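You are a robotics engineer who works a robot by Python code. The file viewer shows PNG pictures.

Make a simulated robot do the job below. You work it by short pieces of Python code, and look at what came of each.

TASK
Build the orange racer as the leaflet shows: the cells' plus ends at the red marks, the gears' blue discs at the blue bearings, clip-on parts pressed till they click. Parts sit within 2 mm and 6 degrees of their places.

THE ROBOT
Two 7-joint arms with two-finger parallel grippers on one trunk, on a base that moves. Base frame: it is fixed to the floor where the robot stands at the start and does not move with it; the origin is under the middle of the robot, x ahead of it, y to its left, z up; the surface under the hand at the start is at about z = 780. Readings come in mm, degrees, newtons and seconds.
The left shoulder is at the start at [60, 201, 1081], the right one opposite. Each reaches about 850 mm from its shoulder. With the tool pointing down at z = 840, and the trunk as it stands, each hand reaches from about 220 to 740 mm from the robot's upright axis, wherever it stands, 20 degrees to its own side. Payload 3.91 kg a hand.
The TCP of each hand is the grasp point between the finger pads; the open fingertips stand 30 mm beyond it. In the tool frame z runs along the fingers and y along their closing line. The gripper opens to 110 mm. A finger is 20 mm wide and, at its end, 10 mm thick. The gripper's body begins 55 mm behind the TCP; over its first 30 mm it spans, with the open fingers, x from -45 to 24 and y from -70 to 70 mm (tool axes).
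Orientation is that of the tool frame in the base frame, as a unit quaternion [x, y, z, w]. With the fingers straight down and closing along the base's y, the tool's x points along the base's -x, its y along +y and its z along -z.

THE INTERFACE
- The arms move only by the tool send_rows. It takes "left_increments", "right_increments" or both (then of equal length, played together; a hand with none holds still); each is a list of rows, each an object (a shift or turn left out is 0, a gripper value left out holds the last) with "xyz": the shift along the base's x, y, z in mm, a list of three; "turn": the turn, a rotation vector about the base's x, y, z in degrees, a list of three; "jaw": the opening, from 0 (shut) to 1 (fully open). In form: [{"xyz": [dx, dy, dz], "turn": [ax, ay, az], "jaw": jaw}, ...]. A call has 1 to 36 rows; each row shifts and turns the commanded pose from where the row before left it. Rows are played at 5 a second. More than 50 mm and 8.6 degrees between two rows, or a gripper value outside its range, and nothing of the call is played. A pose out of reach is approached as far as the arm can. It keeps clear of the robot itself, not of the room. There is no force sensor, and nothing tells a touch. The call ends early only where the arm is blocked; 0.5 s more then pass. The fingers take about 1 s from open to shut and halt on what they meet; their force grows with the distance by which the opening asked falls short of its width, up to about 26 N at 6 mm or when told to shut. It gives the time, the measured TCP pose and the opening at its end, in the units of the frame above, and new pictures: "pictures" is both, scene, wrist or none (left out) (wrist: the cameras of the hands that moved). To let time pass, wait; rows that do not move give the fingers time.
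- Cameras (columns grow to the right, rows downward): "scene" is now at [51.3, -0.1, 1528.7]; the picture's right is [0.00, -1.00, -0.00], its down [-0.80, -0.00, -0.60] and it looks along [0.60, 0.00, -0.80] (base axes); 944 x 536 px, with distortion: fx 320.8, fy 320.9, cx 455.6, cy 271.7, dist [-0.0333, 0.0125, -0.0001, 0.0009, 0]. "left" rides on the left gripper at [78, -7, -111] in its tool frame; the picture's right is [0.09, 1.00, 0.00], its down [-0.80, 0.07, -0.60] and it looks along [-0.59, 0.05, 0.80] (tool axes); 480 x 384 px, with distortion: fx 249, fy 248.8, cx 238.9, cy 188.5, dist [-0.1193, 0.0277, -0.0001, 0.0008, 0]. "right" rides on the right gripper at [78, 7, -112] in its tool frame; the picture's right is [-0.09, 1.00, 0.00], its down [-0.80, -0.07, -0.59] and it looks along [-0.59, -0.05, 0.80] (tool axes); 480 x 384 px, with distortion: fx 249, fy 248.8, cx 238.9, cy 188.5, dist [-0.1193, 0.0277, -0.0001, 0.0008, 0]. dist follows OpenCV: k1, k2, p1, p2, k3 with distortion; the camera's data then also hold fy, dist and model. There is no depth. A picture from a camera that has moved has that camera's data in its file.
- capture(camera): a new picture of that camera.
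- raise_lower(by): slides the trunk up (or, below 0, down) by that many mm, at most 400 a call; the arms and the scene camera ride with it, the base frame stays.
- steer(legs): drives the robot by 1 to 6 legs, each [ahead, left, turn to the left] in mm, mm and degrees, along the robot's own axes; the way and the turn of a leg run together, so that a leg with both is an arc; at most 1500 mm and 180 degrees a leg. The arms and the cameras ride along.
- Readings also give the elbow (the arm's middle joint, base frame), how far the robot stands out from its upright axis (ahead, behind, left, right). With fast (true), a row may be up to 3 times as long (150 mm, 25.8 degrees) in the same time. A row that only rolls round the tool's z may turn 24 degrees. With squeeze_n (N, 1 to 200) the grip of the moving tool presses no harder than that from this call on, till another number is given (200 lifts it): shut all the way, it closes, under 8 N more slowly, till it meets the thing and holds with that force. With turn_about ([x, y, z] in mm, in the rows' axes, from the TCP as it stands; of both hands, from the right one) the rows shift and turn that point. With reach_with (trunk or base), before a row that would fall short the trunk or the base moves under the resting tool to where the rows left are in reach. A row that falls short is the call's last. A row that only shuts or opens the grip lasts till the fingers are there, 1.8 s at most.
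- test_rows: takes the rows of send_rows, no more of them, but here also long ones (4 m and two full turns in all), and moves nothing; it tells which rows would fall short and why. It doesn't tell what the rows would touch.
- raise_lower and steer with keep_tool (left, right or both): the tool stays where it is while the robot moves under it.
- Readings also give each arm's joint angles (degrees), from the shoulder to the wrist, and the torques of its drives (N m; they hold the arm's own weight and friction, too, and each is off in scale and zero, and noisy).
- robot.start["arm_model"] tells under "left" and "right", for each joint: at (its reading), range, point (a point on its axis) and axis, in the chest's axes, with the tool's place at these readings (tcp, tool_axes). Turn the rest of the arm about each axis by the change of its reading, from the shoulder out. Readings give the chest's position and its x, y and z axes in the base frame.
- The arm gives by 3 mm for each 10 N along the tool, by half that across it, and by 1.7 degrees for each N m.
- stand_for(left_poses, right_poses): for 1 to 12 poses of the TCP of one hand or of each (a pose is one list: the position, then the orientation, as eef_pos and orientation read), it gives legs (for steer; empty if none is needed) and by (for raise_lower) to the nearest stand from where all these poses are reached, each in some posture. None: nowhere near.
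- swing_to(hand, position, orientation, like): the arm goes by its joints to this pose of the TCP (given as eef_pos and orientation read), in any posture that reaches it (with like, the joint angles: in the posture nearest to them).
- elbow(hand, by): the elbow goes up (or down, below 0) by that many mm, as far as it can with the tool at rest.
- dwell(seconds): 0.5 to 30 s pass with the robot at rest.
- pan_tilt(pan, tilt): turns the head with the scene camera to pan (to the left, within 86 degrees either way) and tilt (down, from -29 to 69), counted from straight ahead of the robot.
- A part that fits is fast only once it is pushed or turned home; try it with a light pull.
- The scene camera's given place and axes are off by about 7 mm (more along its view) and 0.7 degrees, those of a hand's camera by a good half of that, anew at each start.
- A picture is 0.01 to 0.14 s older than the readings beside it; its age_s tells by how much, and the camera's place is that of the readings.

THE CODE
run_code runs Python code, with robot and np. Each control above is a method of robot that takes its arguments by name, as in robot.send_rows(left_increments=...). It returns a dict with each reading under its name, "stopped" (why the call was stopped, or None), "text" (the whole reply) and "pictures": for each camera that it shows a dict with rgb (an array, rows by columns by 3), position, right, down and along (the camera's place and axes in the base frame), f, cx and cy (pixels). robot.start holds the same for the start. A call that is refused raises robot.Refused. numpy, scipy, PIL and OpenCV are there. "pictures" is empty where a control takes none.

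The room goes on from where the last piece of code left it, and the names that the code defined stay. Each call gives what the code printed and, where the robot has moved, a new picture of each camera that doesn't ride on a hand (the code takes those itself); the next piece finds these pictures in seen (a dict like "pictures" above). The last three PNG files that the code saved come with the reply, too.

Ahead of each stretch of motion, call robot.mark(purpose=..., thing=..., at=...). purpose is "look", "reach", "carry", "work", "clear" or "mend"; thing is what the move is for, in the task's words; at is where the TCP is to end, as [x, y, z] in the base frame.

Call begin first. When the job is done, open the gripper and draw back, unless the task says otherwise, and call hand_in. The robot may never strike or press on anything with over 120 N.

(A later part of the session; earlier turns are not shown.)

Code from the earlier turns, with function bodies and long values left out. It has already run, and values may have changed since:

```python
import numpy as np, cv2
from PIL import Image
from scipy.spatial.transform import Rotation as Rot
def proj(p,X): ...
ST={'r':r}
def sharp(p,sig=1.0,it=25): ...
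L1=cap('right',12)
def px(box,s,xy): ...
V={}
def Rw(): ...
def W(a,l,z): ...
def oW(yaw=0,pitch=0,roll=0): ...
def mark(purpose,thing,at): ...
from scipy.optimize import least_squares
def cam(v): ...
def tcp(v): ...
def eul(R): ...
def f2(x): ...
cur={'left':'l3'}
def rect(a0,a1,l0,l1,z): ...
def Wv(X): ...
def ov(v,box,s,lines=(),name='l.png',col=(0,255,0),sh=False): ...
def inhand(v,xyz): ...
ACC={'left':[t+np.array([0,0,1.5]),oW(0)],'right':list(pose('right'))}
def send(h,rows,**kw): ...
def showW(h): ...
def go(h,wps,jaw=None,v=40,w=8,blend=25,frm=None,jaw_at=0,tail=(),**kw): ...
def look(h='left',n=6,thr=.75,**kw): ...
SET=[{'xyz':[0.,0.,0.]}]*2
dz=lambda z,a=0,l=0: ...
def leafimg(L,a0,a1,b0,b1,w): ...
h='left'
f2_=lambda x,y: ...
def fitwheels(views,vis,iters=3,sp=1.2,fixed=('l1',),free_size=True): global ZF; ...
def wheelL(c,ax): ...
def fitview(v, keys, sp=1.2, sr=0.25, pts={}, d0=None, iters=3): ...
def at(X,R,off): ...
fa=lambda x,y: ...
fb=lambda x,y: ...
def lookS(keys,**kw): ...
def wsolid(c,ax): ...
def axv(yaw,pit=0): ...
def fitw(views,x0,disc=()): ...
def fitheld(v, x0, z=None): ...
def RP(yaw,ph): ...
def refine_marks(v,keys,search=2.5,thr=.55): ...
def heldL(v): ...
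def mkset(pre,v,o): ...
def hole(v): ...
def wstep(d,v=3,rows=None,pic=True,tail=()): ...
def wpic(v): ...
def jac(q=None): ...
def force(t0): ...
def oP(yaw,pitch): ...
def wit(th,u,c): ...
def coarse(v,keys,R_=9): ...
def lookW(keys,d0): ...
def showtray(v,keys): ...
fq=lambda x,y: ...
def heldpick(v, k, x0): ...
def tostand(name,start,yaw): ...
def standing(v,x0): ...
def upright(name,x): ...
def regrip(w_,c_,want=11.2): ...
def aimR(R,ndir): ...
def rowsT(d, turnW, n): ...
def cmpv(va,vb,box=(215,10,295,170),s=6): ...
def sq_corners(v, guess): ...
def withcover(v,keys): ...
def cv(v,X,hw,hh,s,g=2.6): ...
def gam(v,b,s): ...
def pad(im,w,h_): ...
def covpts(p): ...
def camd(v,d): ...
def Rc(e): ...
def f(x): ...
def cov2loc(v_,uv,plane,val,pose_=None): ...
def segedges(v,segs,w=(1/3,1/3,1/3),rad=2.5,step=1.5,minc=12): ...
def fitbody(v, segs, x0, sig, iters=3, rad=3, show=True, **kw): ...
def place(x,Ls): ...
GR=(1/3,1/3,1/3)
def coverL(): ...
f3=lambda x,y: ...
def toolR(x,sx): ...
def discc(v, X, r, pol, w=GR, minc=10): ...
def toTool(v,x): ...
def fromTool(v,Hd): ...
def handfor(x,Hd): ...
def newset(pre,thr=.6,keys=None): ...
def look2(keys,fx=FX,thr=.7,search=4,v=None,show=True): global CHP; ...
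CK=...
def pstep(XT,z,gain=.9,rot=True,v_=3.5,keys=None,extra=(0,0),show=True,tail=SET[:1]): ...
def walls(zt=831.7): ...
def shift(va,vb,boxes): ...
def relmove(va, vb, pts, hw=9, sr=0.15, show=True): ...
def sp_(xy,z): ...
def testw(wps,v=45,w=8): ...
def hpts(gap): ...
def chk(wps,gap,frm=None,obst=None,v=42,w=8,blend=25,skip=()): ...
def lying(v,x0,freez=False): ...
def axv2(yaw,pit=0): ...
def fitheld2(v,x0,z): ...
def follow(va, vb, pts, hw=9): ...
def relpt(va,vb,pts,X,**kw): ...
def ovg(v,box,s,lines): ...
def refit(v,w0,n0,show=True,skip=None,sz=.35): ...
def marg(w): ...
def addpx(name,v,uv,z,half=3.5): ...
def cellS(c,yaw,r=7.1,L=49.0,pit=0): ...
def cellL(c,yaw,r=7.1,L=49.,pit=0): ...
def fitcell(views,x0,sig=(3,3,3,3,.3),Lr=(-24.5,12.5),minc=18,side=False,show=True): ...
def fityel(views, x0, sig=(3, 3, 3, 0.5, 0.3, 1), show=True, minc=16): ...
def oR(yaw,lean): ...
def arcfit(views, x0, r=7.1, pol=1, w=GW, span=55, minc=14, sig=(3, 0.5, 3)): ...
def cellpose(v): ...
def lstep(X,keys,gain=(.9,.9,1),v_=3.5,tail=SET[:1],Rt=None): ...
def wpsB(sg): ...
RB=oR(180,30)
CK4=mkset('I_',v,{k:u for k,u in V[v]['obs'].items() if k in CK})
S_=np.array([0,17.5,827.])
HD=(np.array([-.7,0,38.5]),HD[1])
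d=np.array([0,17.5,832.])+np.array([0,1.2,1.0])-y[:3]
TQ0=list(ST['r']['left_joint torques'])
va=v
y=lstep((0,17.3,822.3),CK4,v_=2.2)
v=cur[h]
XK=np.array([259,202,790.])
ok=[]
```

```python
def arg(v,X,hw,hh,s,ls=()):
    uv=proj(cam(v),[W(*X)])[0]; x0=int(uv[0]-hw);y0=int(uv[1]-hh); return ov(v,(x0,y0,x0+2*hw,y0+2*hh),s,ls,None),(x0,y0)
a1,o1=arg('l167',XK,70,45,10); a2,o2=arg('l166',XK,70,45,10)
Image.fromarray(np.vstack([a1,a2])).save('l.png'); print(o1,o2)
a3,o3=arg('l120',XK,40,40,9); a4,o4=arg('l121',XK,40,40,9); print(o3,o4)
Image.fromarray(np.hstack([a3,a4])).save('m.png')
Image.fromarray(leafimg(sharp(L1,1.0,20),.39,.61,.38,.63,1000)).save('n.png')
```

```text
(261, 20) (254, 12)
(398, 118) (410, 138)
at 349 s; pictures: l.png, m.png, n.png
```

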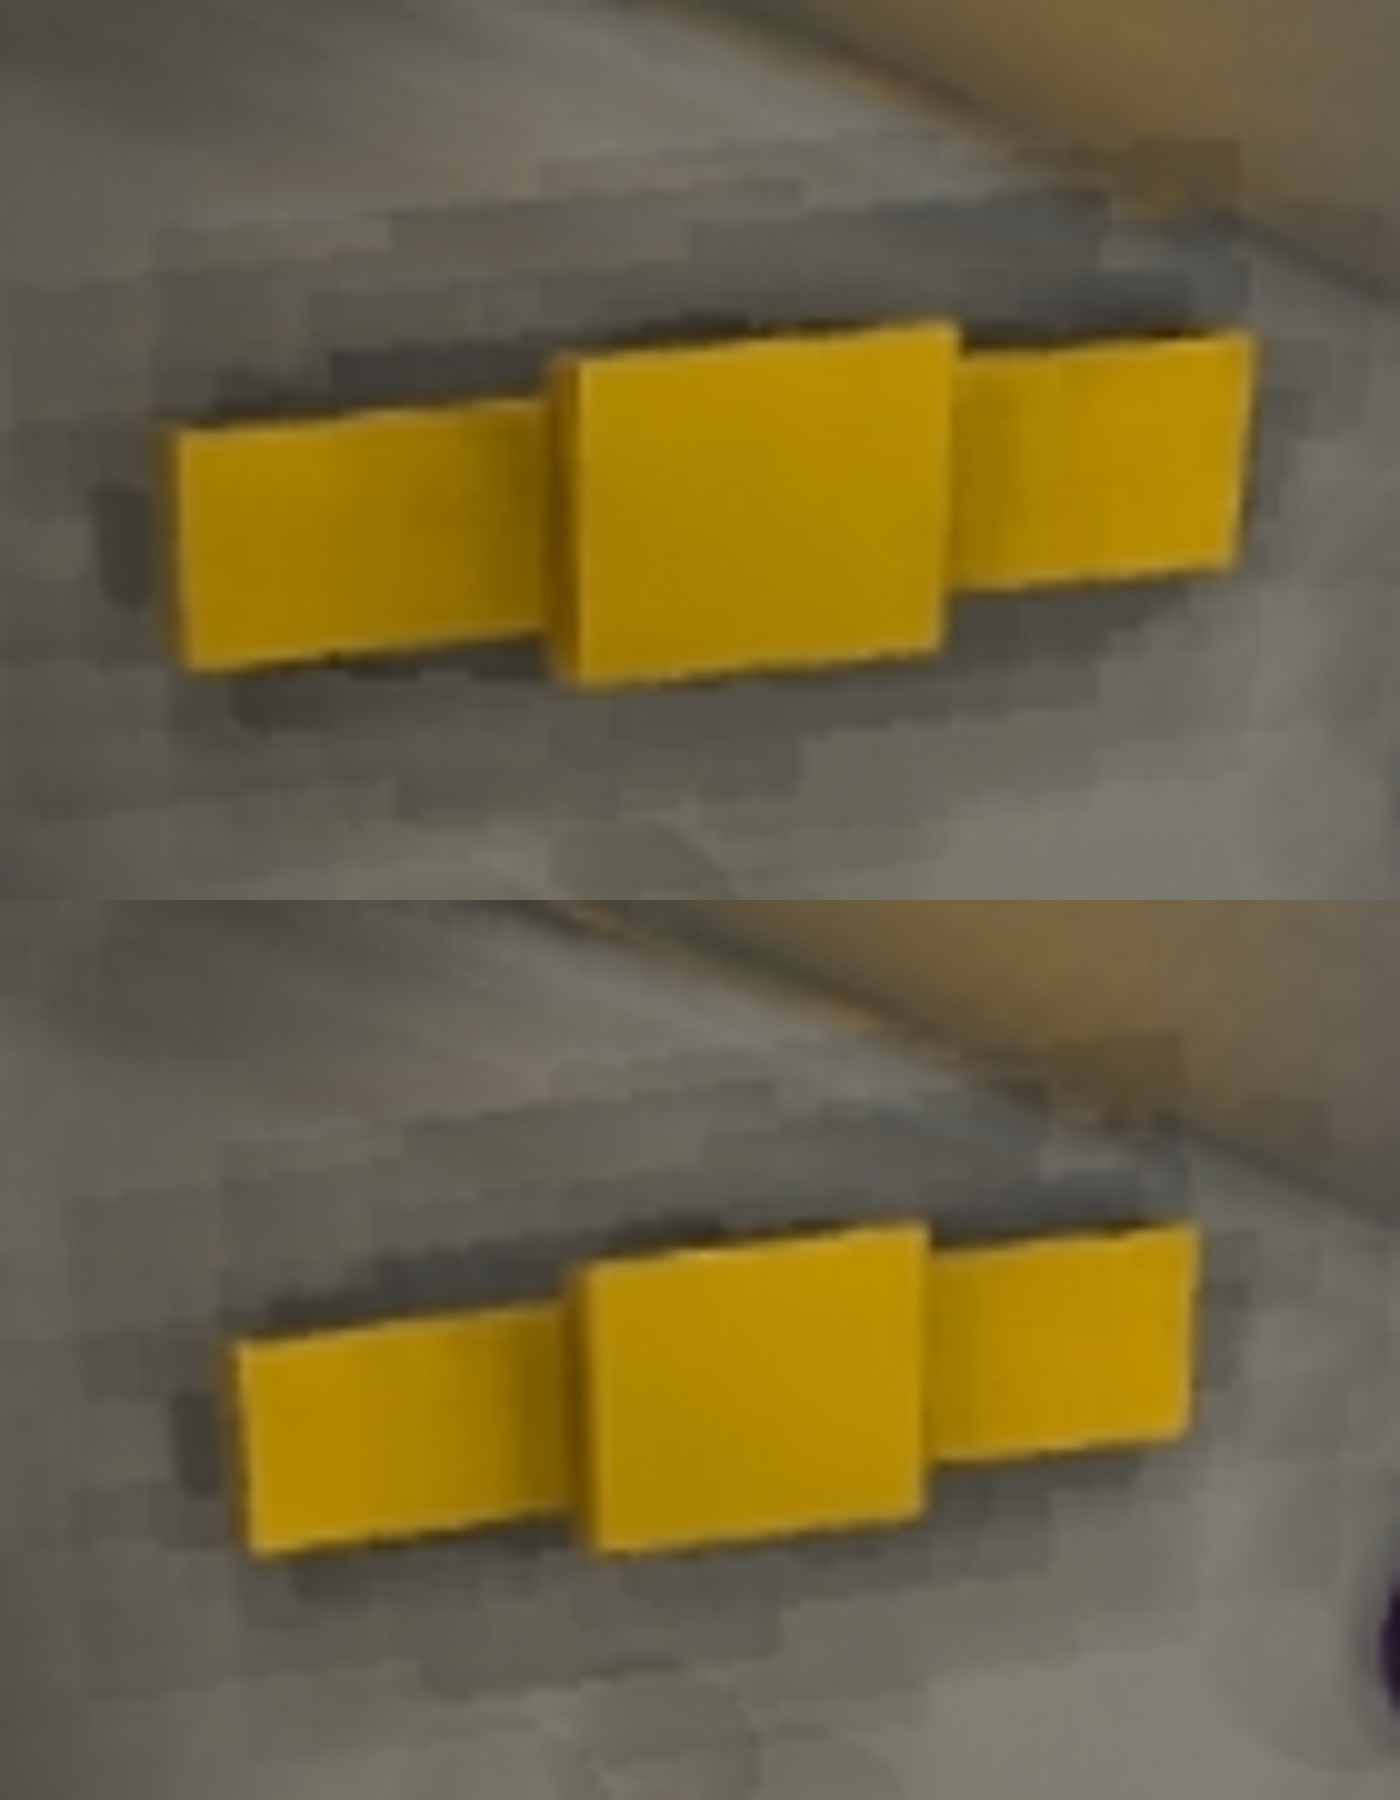

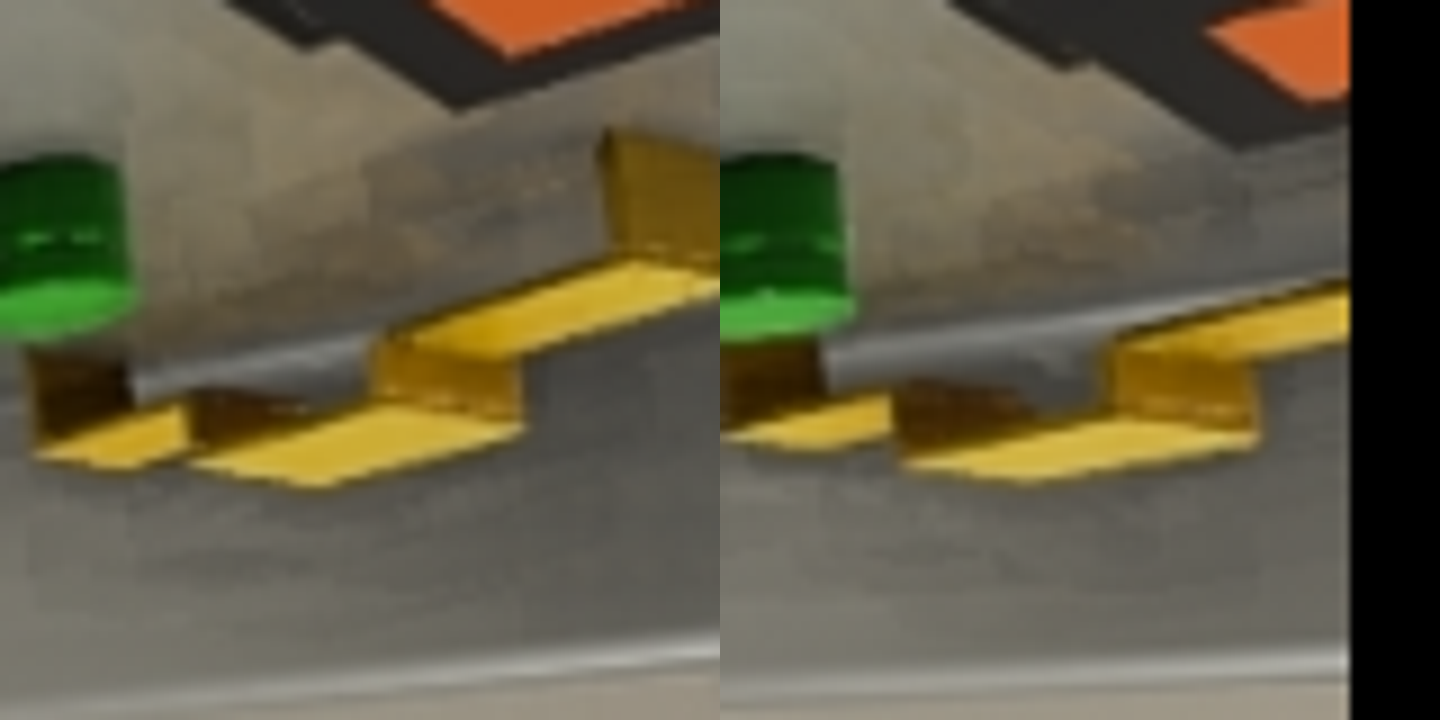

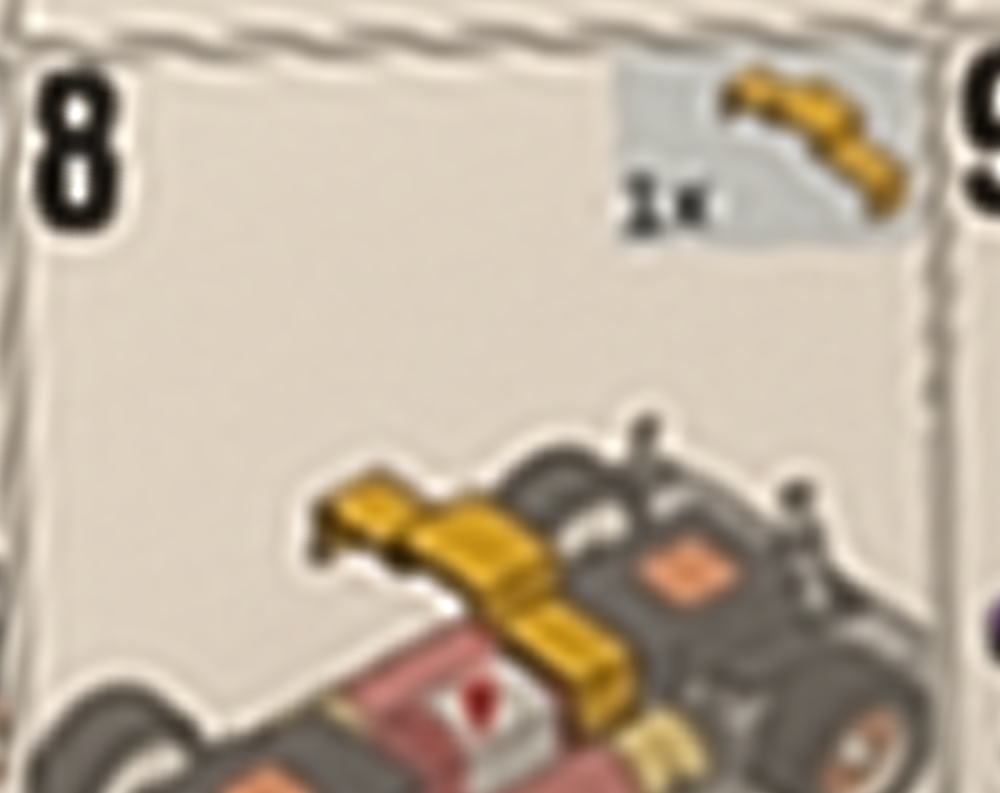

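```python
ob_=[]
def addo(v,o,s,L,dy=0):
    for key,xy in L: ob_.append((v,key,px(o,s,(xy[0],xy[1]-dy))))
addo('l167',(261,20),10,[(('m',-1,1),(583,362)),(('m',1,1),(960,320)),(('m',1,-1),(943,648)),(('m',-1,-1),(582,688)),(('w',-1,1),(178,432)),(('w',-1,-1),(187,670)),(('w',1,1),(1255,332)),(('w',1,-1),(1232,565))])
addo('l166',(254,12),10,[(('m',-1,1),(585,1270)),(('m',1,1),(928,1220)),(('m',1,-1),(925,1513)),(('m',-1,-1),(598,1555)),(('w',-1,1),(237,1343)),(('w',-1,-1),(252,1557)),(('w',1,1),(1200,1222)),(('w',1,-1),(1187,1437))],900)
addo('l120',(398,118),9,[(('m',1,-1),(188,463)),(('m',1,1),(320,490)),(('m',-1,1),(527,430)),(('m',-1,-1),(375,403)),(('w',1,-1),(33,457)),(('w',-1,-1),(630,258)),(('f',-1,-1),(610,128))])
def kpt(p,key):
    m,w1,e,w2,s,H=p; t,i,j=key
    return np.array({'m':(i*m,j*w1,0),'w':(i*e,j*w2,-s),'f':(i*e,j*w2,-H)}[t])
def f(x): return np.concatenate([proj(cam(v),[W(*(x[:3]+Rc([x[3],0,0]).apply(kpt(x[4:10],k))))])[0]-np.array(u)-(x[10:12] if v=='l120' else 0) for v,k,u in ob_]+[x[10:12]*.3])
s=least_squares(f,[259,202,794,20,10,8,28,6,6,14,0,0]); print(f2(s.x),np.sqrt(np.mean(s.fun**2))); KP=s.x[4:10]*1.012; KX=np.r_[s.x[:4],0,0]; print(f2(KP))
```

```text
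[260.47 200.69 796.02 22.43 9.51 7.84 28.43 5.92 6.34 16.48 0.02 -1.38] 0.30920244259174906
[9.62 7.93 28.77 5.99 6.42 16.68]
at 349 s; pictures: none, as the robot has not moved
```

```python
send(h,[dz(-1.4,0,-.4)]+SET[:1]); v=look2(CK4); y=fromTool(v,HD); print(f2(y),f2(force(TQ0)),'z at 17.5:',(.5*abs(y[1])+.866*y[2]-8.75)/.866)
m_,w1,e_k,w2,s_k,H_k=KP; YW=(.5,.5,-1)
def clipL():
    o=[rect(-m_,m_,-w1,w1,0)]
    for i in(1,-1): o+=[rect(i*m_,i*e_k,-w2,w2,-s_k),np.array([(i*e_k,-w2,-s_k),(i*e_k,-w2,-H_k),(i*e_k,w2,-H_k),(i*e_k,w2,-s_k)])]
    return o
Rk=oW(KX[3]+90); HK=np.array([-.7,0,24.8]); G=at(KX[:3],Rk,HK); e_=Rw().apply([1.5,2.5,1.5]); p0,R0=ACC[h]
mark('clear','second cell',p0+Rw().apply([0,9,22]))
send(h,[dz(7,0,3),dz(10,0,5)]); v=look2(CK4); vc=v
mark('reach','yellow clip',G); p0,R0=ACC[h]
wps=[(p0+Rw().apply([0,5,16]),R0),(W(130,125,900),oR(145,12)),(G-e_+[0,0,48],Rk),(G-e_+[0,0,16],Rk)]
print(chk(wps,27,v=40,blend=18))
go(h,wps,jaw=27,jaw_at=1,v=40,blend=18,tail=SET)
v=look(h,quiet=True,only=()); print(V[v]['err'])
ov(v,(120,30,360,230),6,place(KX,clipL()),'l.png')
Image.fromarray(ovg(vc,(190,70,330,200),8,cellL(S_+[.6,0,0],180,L=48.4)[:1]+cellL(np.array([-.6,-17.5,827]),0,L=48.4))).save('m.png')
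```

```text
l241 n 10 1 bad [] d [0.92 0.39 -0.42 -0.24 -0.04 0.05] chassis [-0.37 -0.52 -0.08] err [2.58 5.06 4.16] sdz 0.31
[0.32 19.84 824.19 -179.85 0.20 30.16] [-0.65 -3.13 -8.57] z at 17.5: 825.5365900495153
l242 n 10 1 bad [] d [0.44 0.91 -2.23 0.04 0.06 -0.00] chassis [0.05 -0.50 -0.12] err [3.11 1.71 0.35] sdz 0.35
{'mid': (8.9, 'f'), 'wheelsR': (20.1, 'f'), 'wheelsF': (17.3, 'f'), 'rimL': (4.6, 'f')}
left W [262.5 202.7 834.5] ypr [112.6   0.7   0.4] err [ 3.3  5.2 -0.8] gap 27.1 q [-24.2, 82.6, -73.0, 65.6, 58.6, 66.5, 79.9] tq [-5.94, -13.15, -3.35, -3.17, 0.07, -0.22, 0.08] t 353.1
[ 3.3  5.2 -0.8  0.1  0.8  0.2]
at 353 s; pictures: scene, l.png, m.png
```

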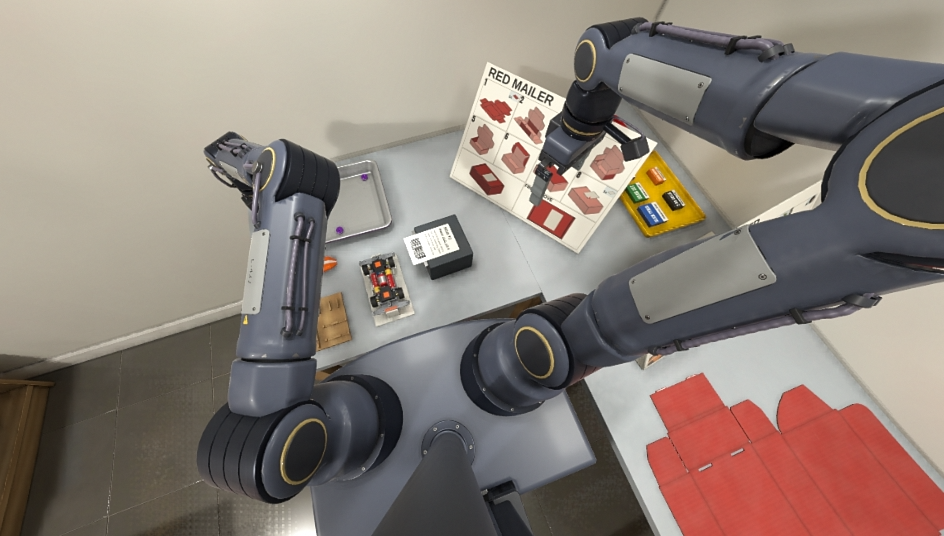

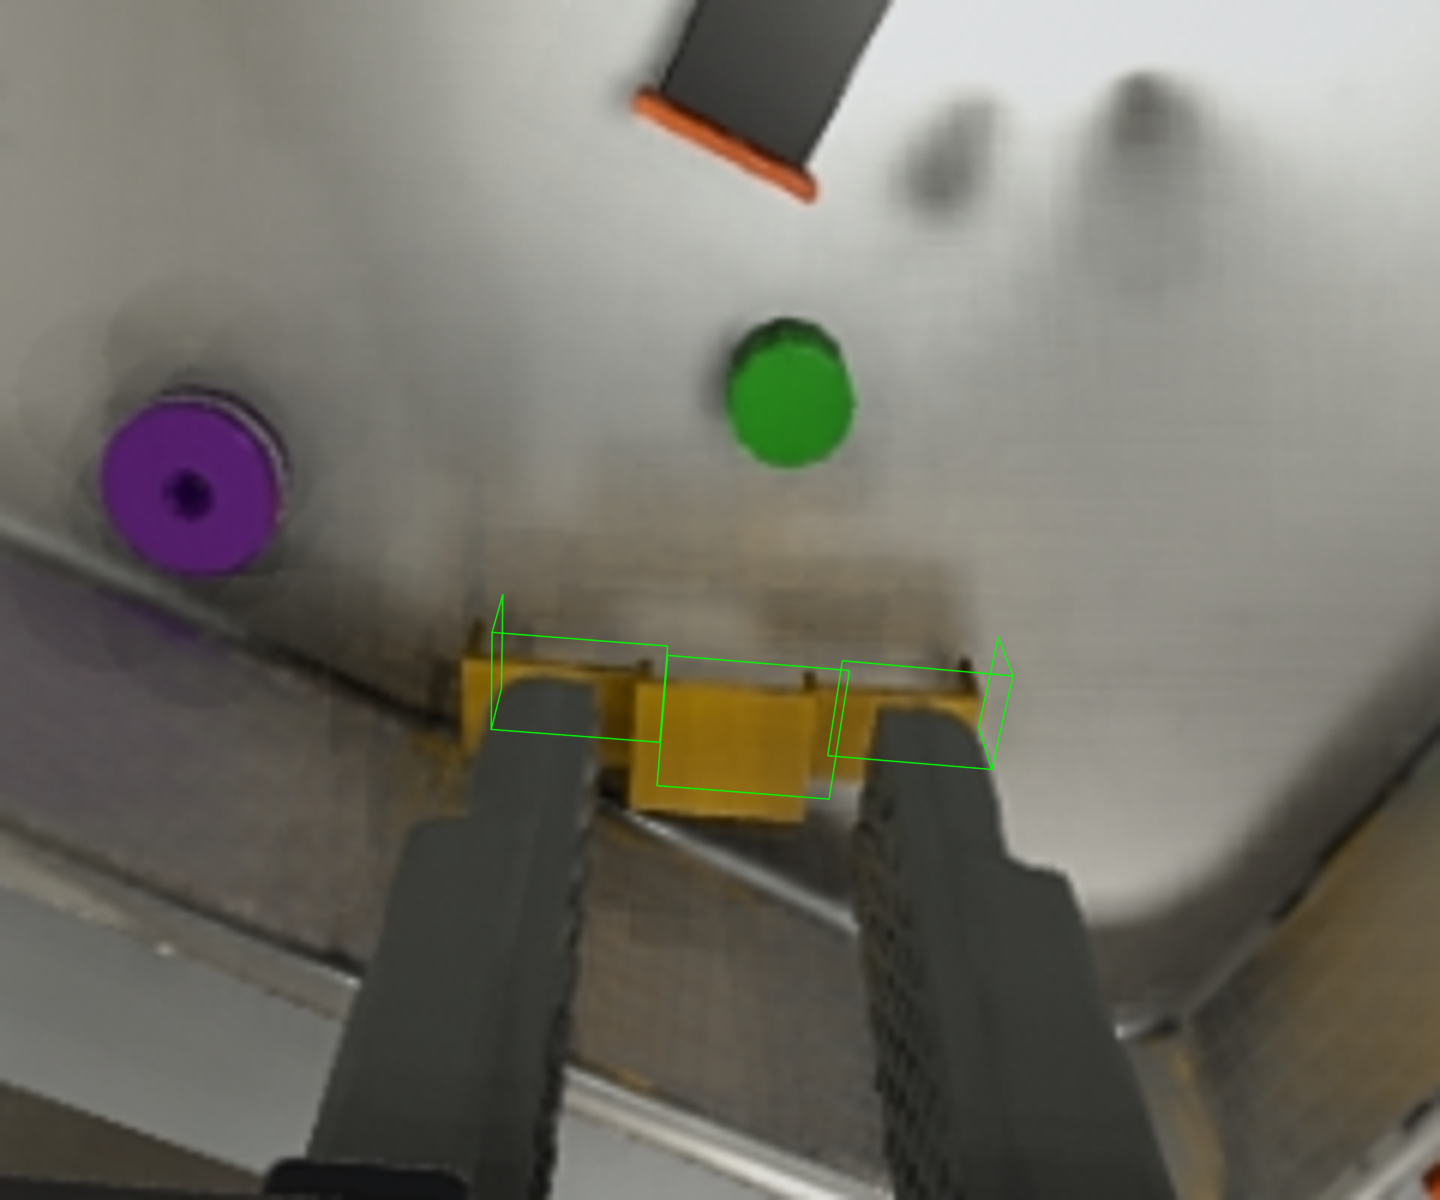

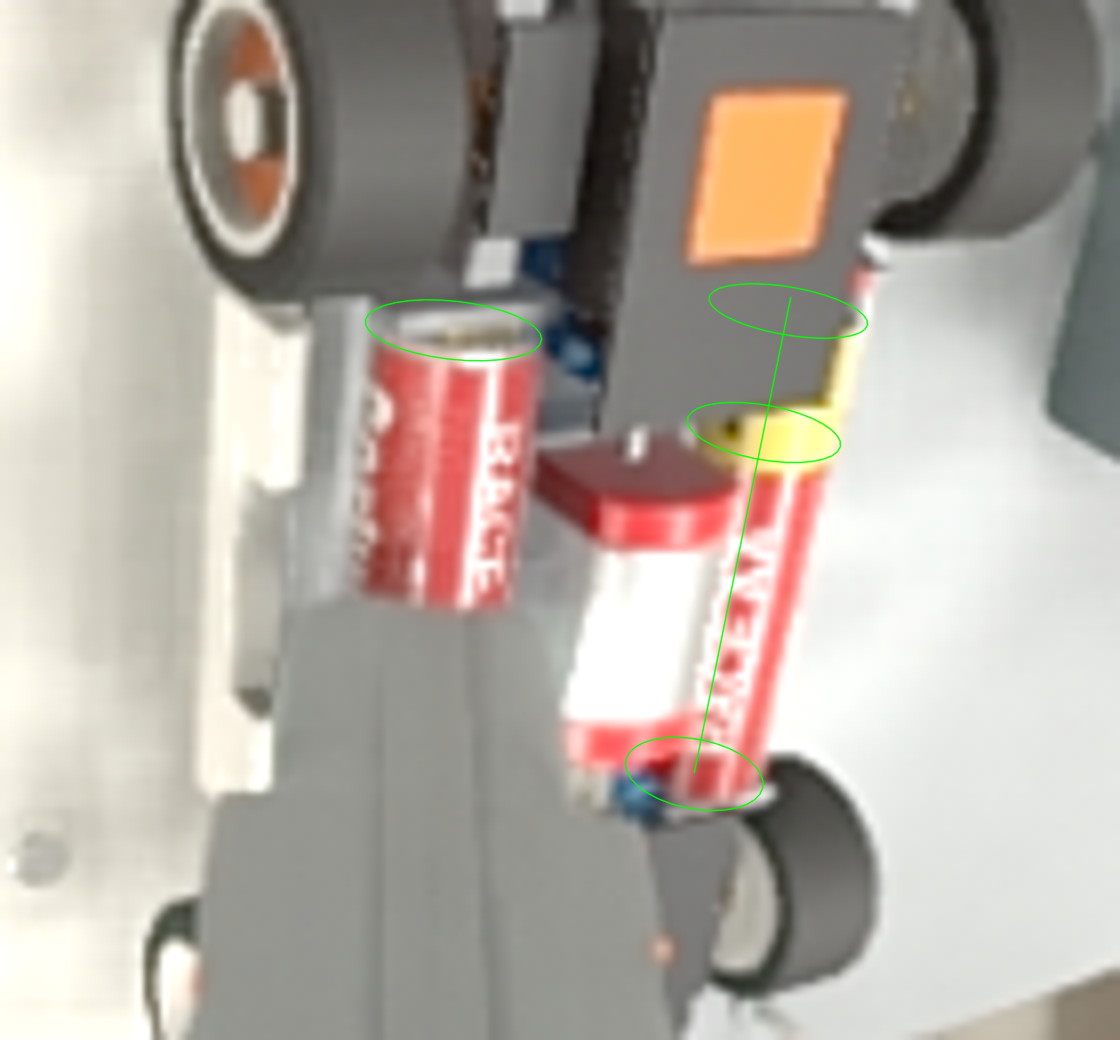

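```python
def pfit(v,P3,U,x0,sig,show=True):
    x0=np.array(x0,float);P3=np.array(P3,float);U=np.array(U,float)
    f=lambda x:np.r_[(proj(cam(v),Wv(x[:3]+Rc(x[3:]).apply(P3)))-U).ravel(),(x-x0)/sig*.3]
    s=least_squares(f,x0)
    if show: print('pfit',f2(s.x),'rms',round(float(np.sqrt(np.mean(s.fun[:-6]**2))),2))
    return s.x
P3=[(m_,-w1,0),(-m_,-w1,0),(-m_,w1,0),(m_,w1,0),(e_k,-w2,-s_k),(-e_k,-w2,-s_k)]
U=[px((120,30),6,u) for u in[(637,682),(816,696),(803,823),(632,808),(463,660),(976,700)]]
x=pfit(v,P3,U,KX,[5,5,3,3,.2,.2])
KE=[([(-m_,w1,0),(m_,w1,0)],GR),([(-m_,-w1,0),(m_,-w1,0)],(.6,.6,0))]+[([(i*m_,-w1+3,0),(i*m_,w1,0)],(.6,.6,0)) for i in(1,-1)]+[([(i*e_k,-w2,-s_k),(i*e_k,-w2+5,-s_k)],YW) for i in(1,-1)]
x=fitbody(v,KE[:1]+KE[2:],x,[3,3,1,1,.2,.2],minc=8); KX2=x.copy(); w,Rr=toTool(v,x); print(f2(w),f2(Rr.as_euler('ZYX',degrees=True)))
Image.fromarray(np.vstack([ovg(v,(190,125,290,175),13,L) for L in([],place(x,clipL()))])).save('l.png')
```

```text
pfit [261.67 205.32 795.24 22.87 -0.04 0.02] rms 0.33
fit [262.24 204.05 797.60 22.98 -0.06 0.03] rms 0.15 41
[-1.07 -0.73 36.91] [-90.37 0.77 179.59]
at 353 s; pictures: l.png
```

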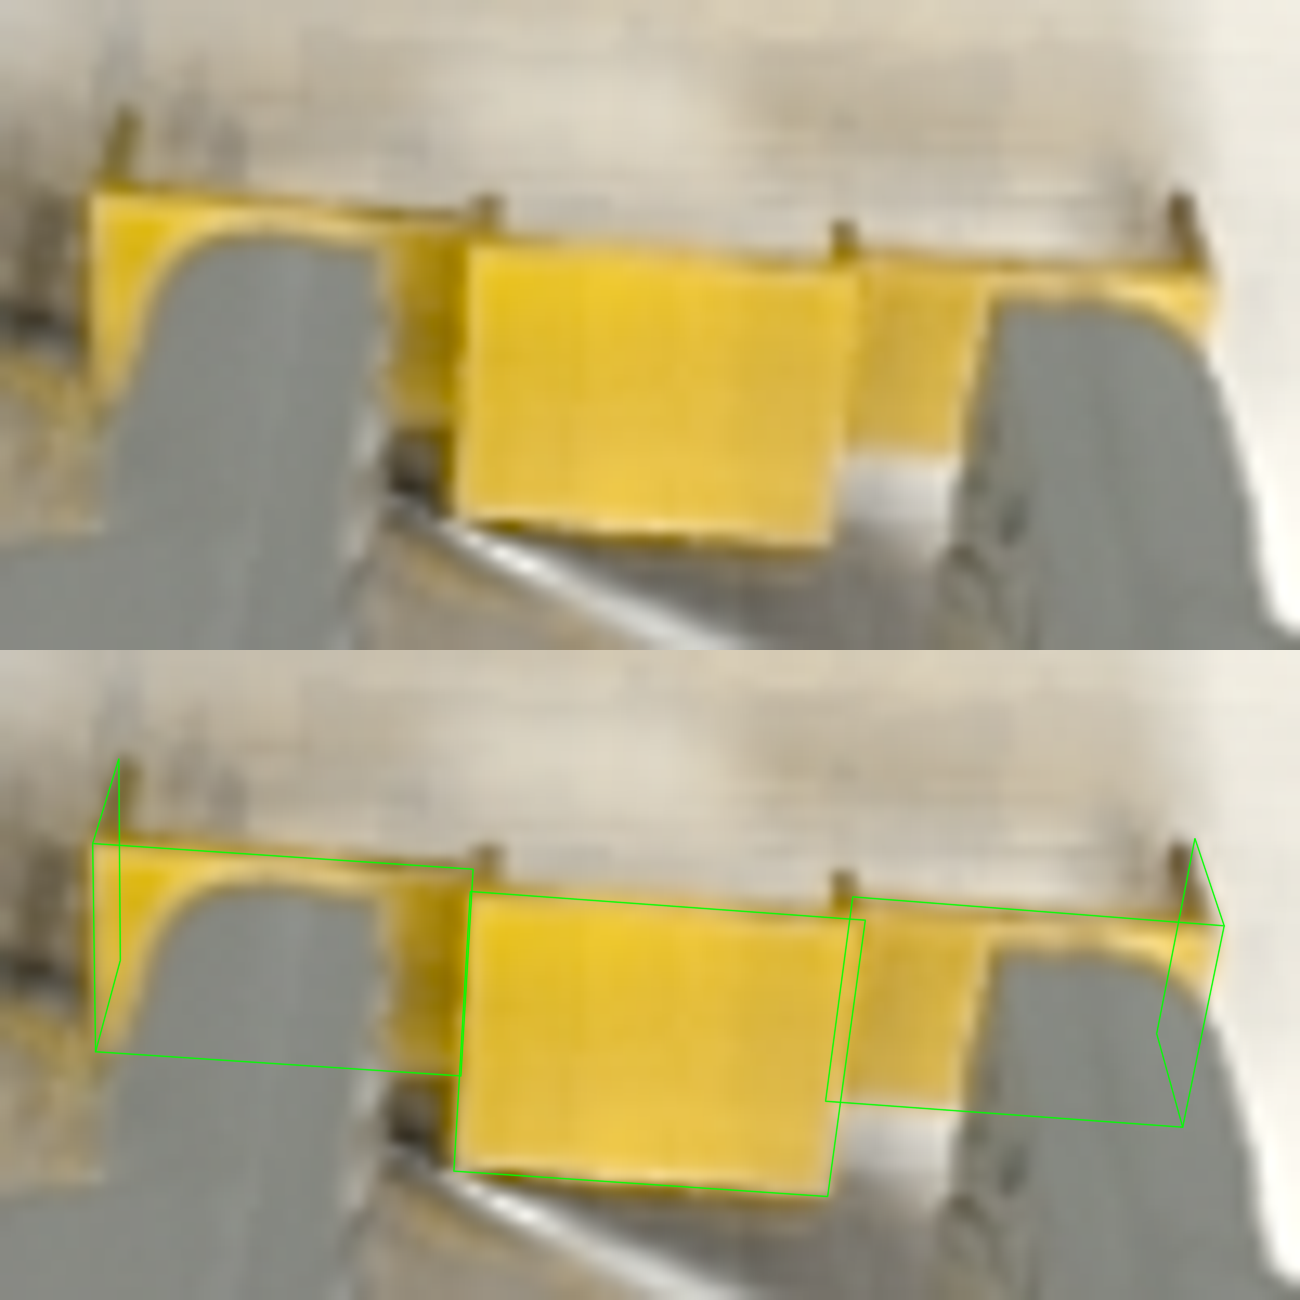

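```python
x=fitbody(v,KE[:1]+KE[2:],np.r_[KX2[:2]+[-.3,.7],796.3,KX2[3:]],[3,3,.01,1,.2,.2],minc=8); KX2=x.copy(); w,Rr=toTool(v,x); print(f2(w))
t,R_=tcp(v); d=R_.apply(w-HK)
send(h,[{'xyz':[float(a) for a in d*k_]} for k_ in(.4,.4,.2)]+SET[:1]); showW(h)
v=look(h,quiet=True,only=()); x=fitbody(v,KE[:1]+KE[2:],KX2,[3,3,.01,1,.2,.2],minc=8,rad=4); w,Rr=toTool(v,x); print(f2(w)); x2=fitbody(v,KE[:1]+KE[2:],x,[3,3,2,1,.2,.2],minc=8); print(f2(toTool(v,x2)[0]))
Image.fromarray(np.vstack([ovg(v,(190,125,290,175),13,L) for L in([],place(x,clipL()))])).save('l.png')
```

```text
fit [261.87 204.75 796.30 22.97 -0.04 0.02] rms 0.24 41
[-1.85 -0.67 38.21]
left W [261.2 200.9 822.9] ypr [112.7   0.6   0.4] err [2. 2. 1.] gap 27.1 q [-23.8, 83.6, -72.1, 65.8, 59.1, 65.1, 79.8] tq [-5.98, -12.82, -3.4, -3.0, 0.06, -0.23, 0.03] t 354.0
fit [262.17 205.21 796.30 22.96 -0.13 0.02] rms 0.48 44
[-3.42 -2.79 26.60]
fit [262.69 203.91 798.33 22.37 -0.13 0.02] rms 0.44 44
[-2.04 -2.74 24.56]
at 354 s; pictures: scene, l.png
```

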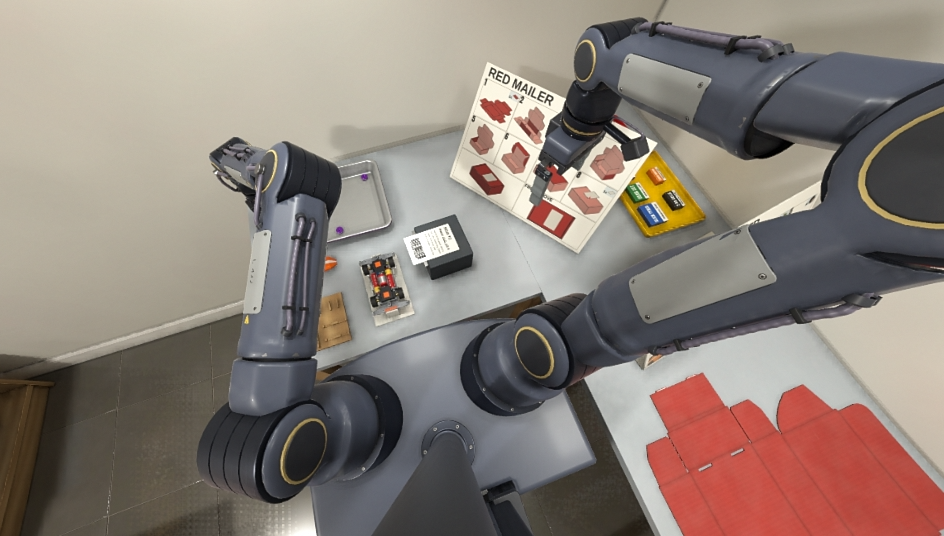

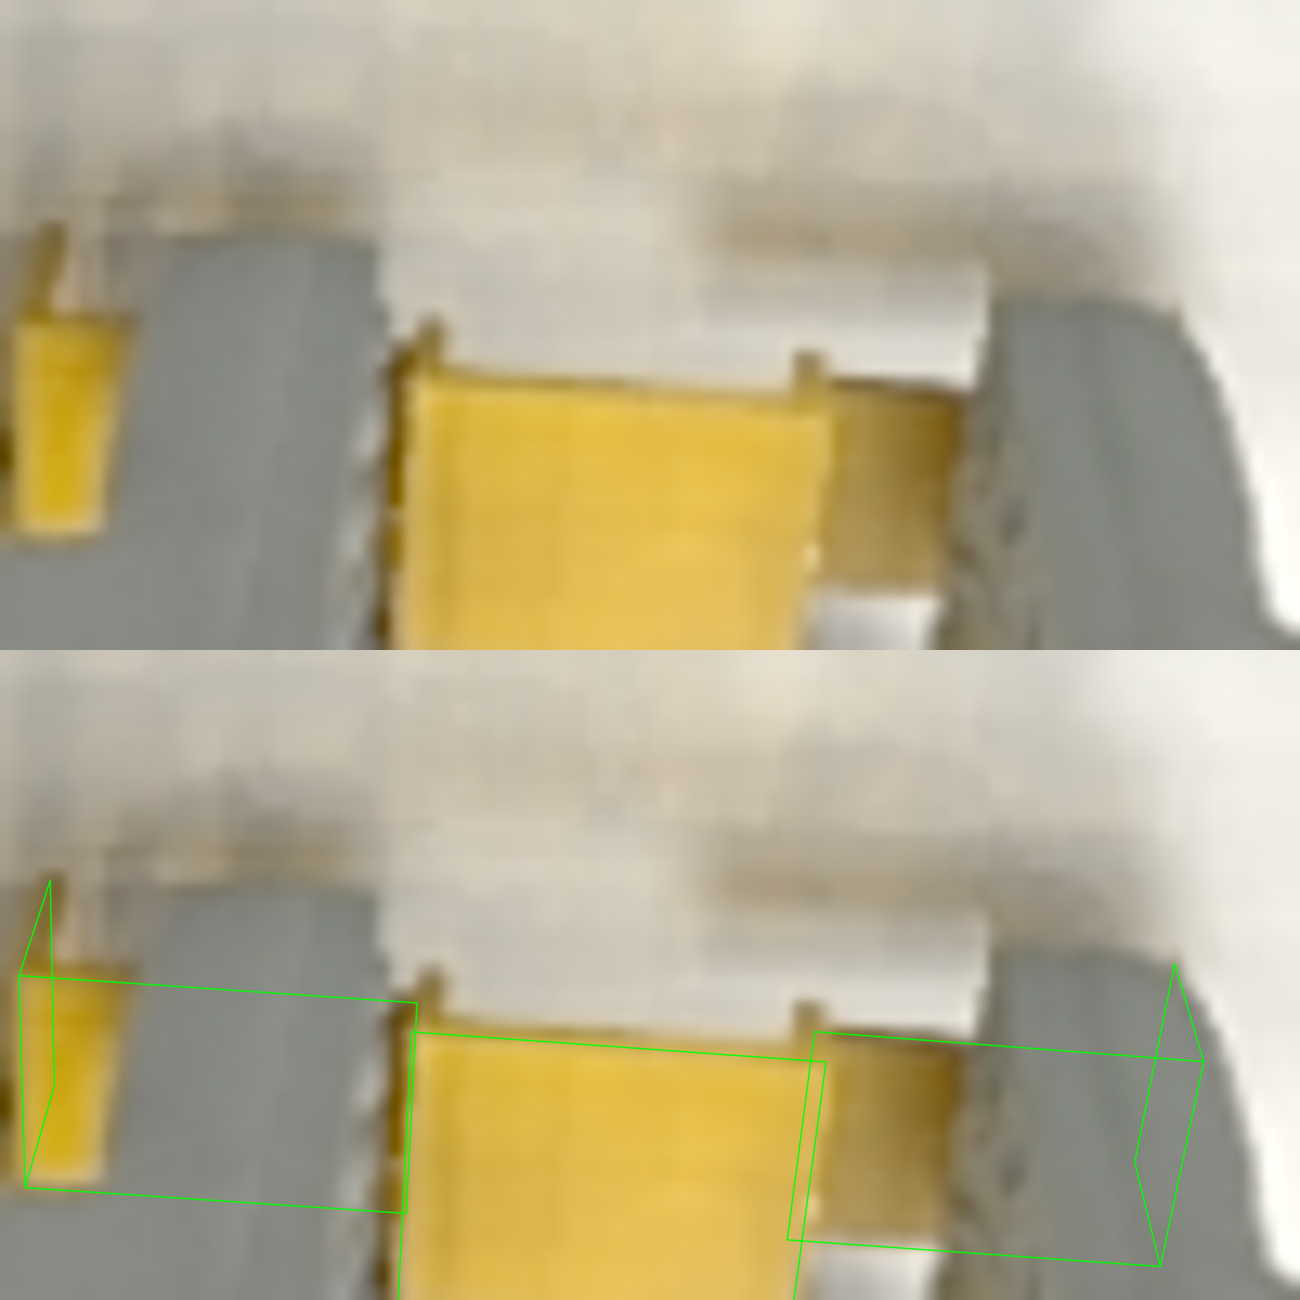

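```python
t,R_=tcp(v); d=R_.apply([-1.8,-2.2,0.8])
send(h,[{'xyz':[float(a) for a in d]},{'xyz':[0.,0,0]},{'jaw':0.}]); showW(h)
v=look(h,quiet=True,only=()); y0=np.r_[inhand(v,(-1,0,25.5)),eul(tcp(v)[1])[0]-90,0,0]
Image.fromarray(np.vstack([ovg(v,(190,130,290,180),13,L) for L in([],place(y0,clipL()))])).save('l.png')
```

```text
left W [260.4 203.1 822.2] ypr [112.5   0.6   0.3] err [-0.2  1.7  1.1] gap 18.9 q [-23.5, 83.5, -72.1, 65.5, 59.0, 65.0, 79.7] tq [-6.1, -12.03, -3.09, -2.43, 0.0, 0.05, 0.03] t 355.2
at 355 s; pictures: scene, l.png
```

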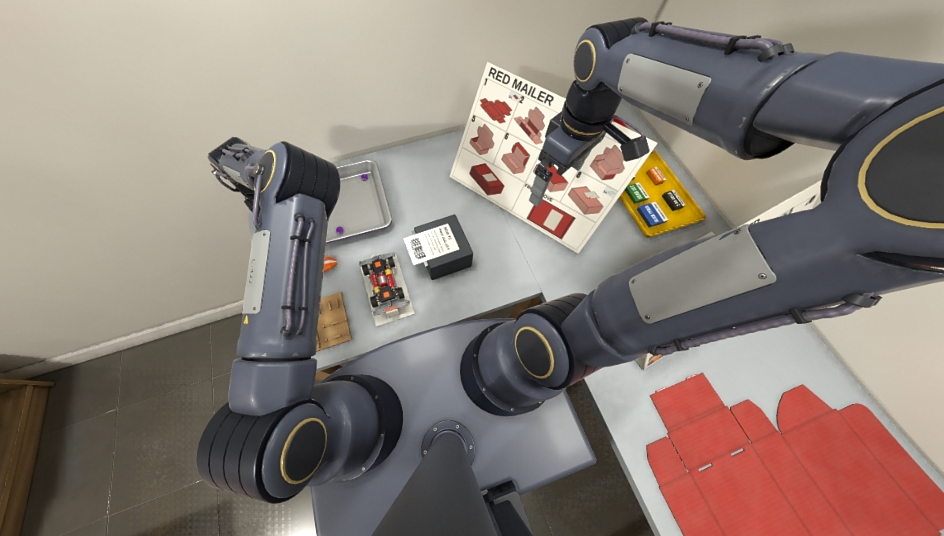

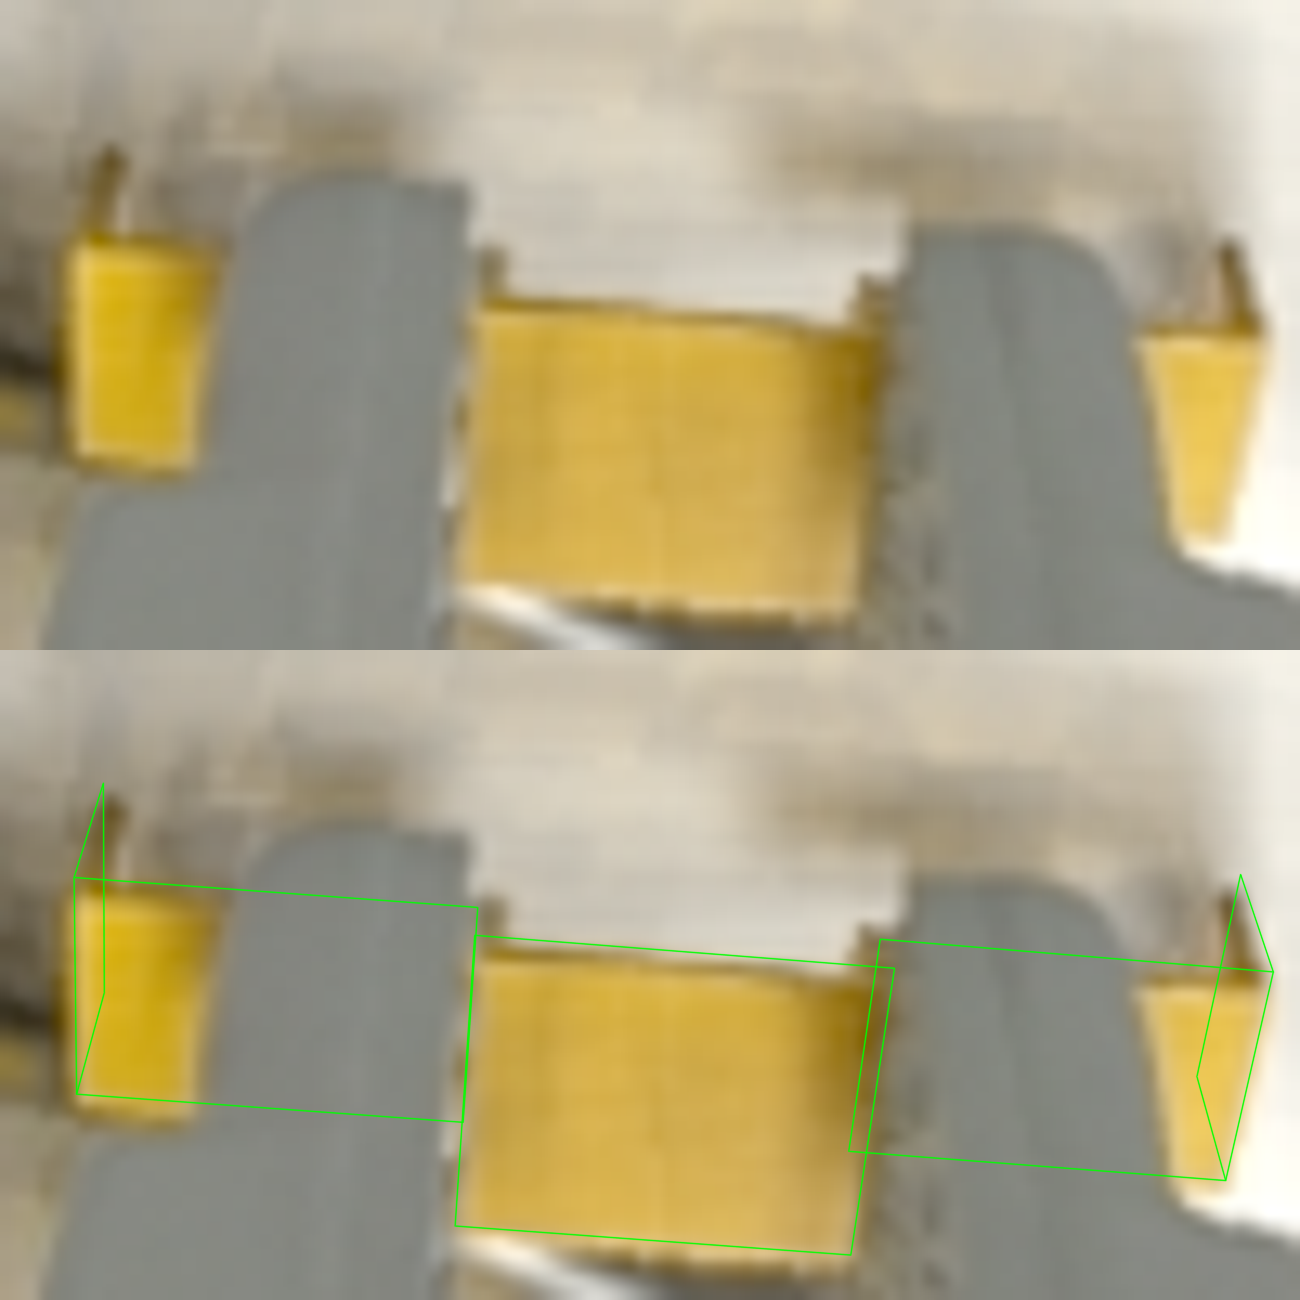

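```python
RGB_=(.6,.6,0)
KE2=[([(-m_+2,w1,0),(m_-2,w1,0)],YW),([(-m_+2,-w1,0),(m_-2,-w1,0)],RGB_)]+[([(i*e_k,-w2+1,-s_k),(i*e_k,w2-1,-s_k)],YW) for i in(1,-1)]
x=fitbody(v,KE2,y0,[3,3,2,1,.3,.5],minc=8); HD=toTool(v,x); print(f2(HD[0]),f2(HD[1].as_euler('ZYX',degrees=True)))
HD=(np.array([HD[0][0]+(HD[0][2]-25)*.6*.5,0,(HD[0][2]+25)/2]),Rot.from_euler('ZYX',[-90,0,180],degrees=True)); print(HD[0])
XT=np.array([0,0,842.2,90,0,0]); pT,RT_=handfor(XT,HD); print(eul(RT_)); p0,R0=ACC[h]; e_=Rw().apply([2,2.3,1.2])
wps=[(p0+[0,0,58],R0),(W(130,100,908),oW(150)),(pT-e_+[0,0,40],RT_),(pT-e_+[0,0,16],RT_)]
mark('carry','yellow clip',pT)
go(h,wps,v=38,w=7.5,blend=20,tail=SET)
v=look2(CK+CK4,search=5); y=fromTool(v,HD); print(f2(y),list(V[v]['obs']))
x=fitbody(v,KE2,y,[3,3,2,1,.3,.5],minc=8); print(f2(toTool(v,x)[0]))
ov(v,(130,20,350,235),6,place(y,clipL())+[(L,(255,0,0)) for L in place(XT,clipL())],'l.png');
```

```text
fit [259.69 204.26 797.26 21.91 0.03 2.50] rms 0.12 47
[-1.19 -0.06 24.95] [-89.37 0.53 -177.76]
[-1.2  0.  25. ]
[180.   0.   0.]
left W [ -1.4  -0.9 882.4] ypr [-179.8    0.3    0.3] err [-0.6  1.4  0.4] gap 18.8 q [-83.5, 85.9, -76.5, 120.2, 75.7, 65.4, 150.0] tq [-2.59, -9.6, -3.93, -1.4, -0.03, -0.14, -0.01] t 358.3
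l246 n 14 1 bad ['hfRi'] d [0.00 -1.33 -1.95 0.25 -0.29 0.25] chassis [-0.69 -0.31 -0.05] err [-0.14 0.14 -1.52] sdz 0.25
[-1.49 -1.84 855.48 90.47 -0.05 0.11] ['hrRo', 'hrRi', 'hrLi', 'hrLo', 'oR0', 'I_hrRo', 'I_hrRi', 'I_hrLi', 'I_hrLo', 'I_0', 'I_1', 'I_2', 'I_3', 'bfR']
fit [-1.47 -1.81 855.21 90.90 -0.08 5.16] rms 0.28 44
[-1.18 -0.02 25.24]
at 358 s; pictures: scene, l.png
```

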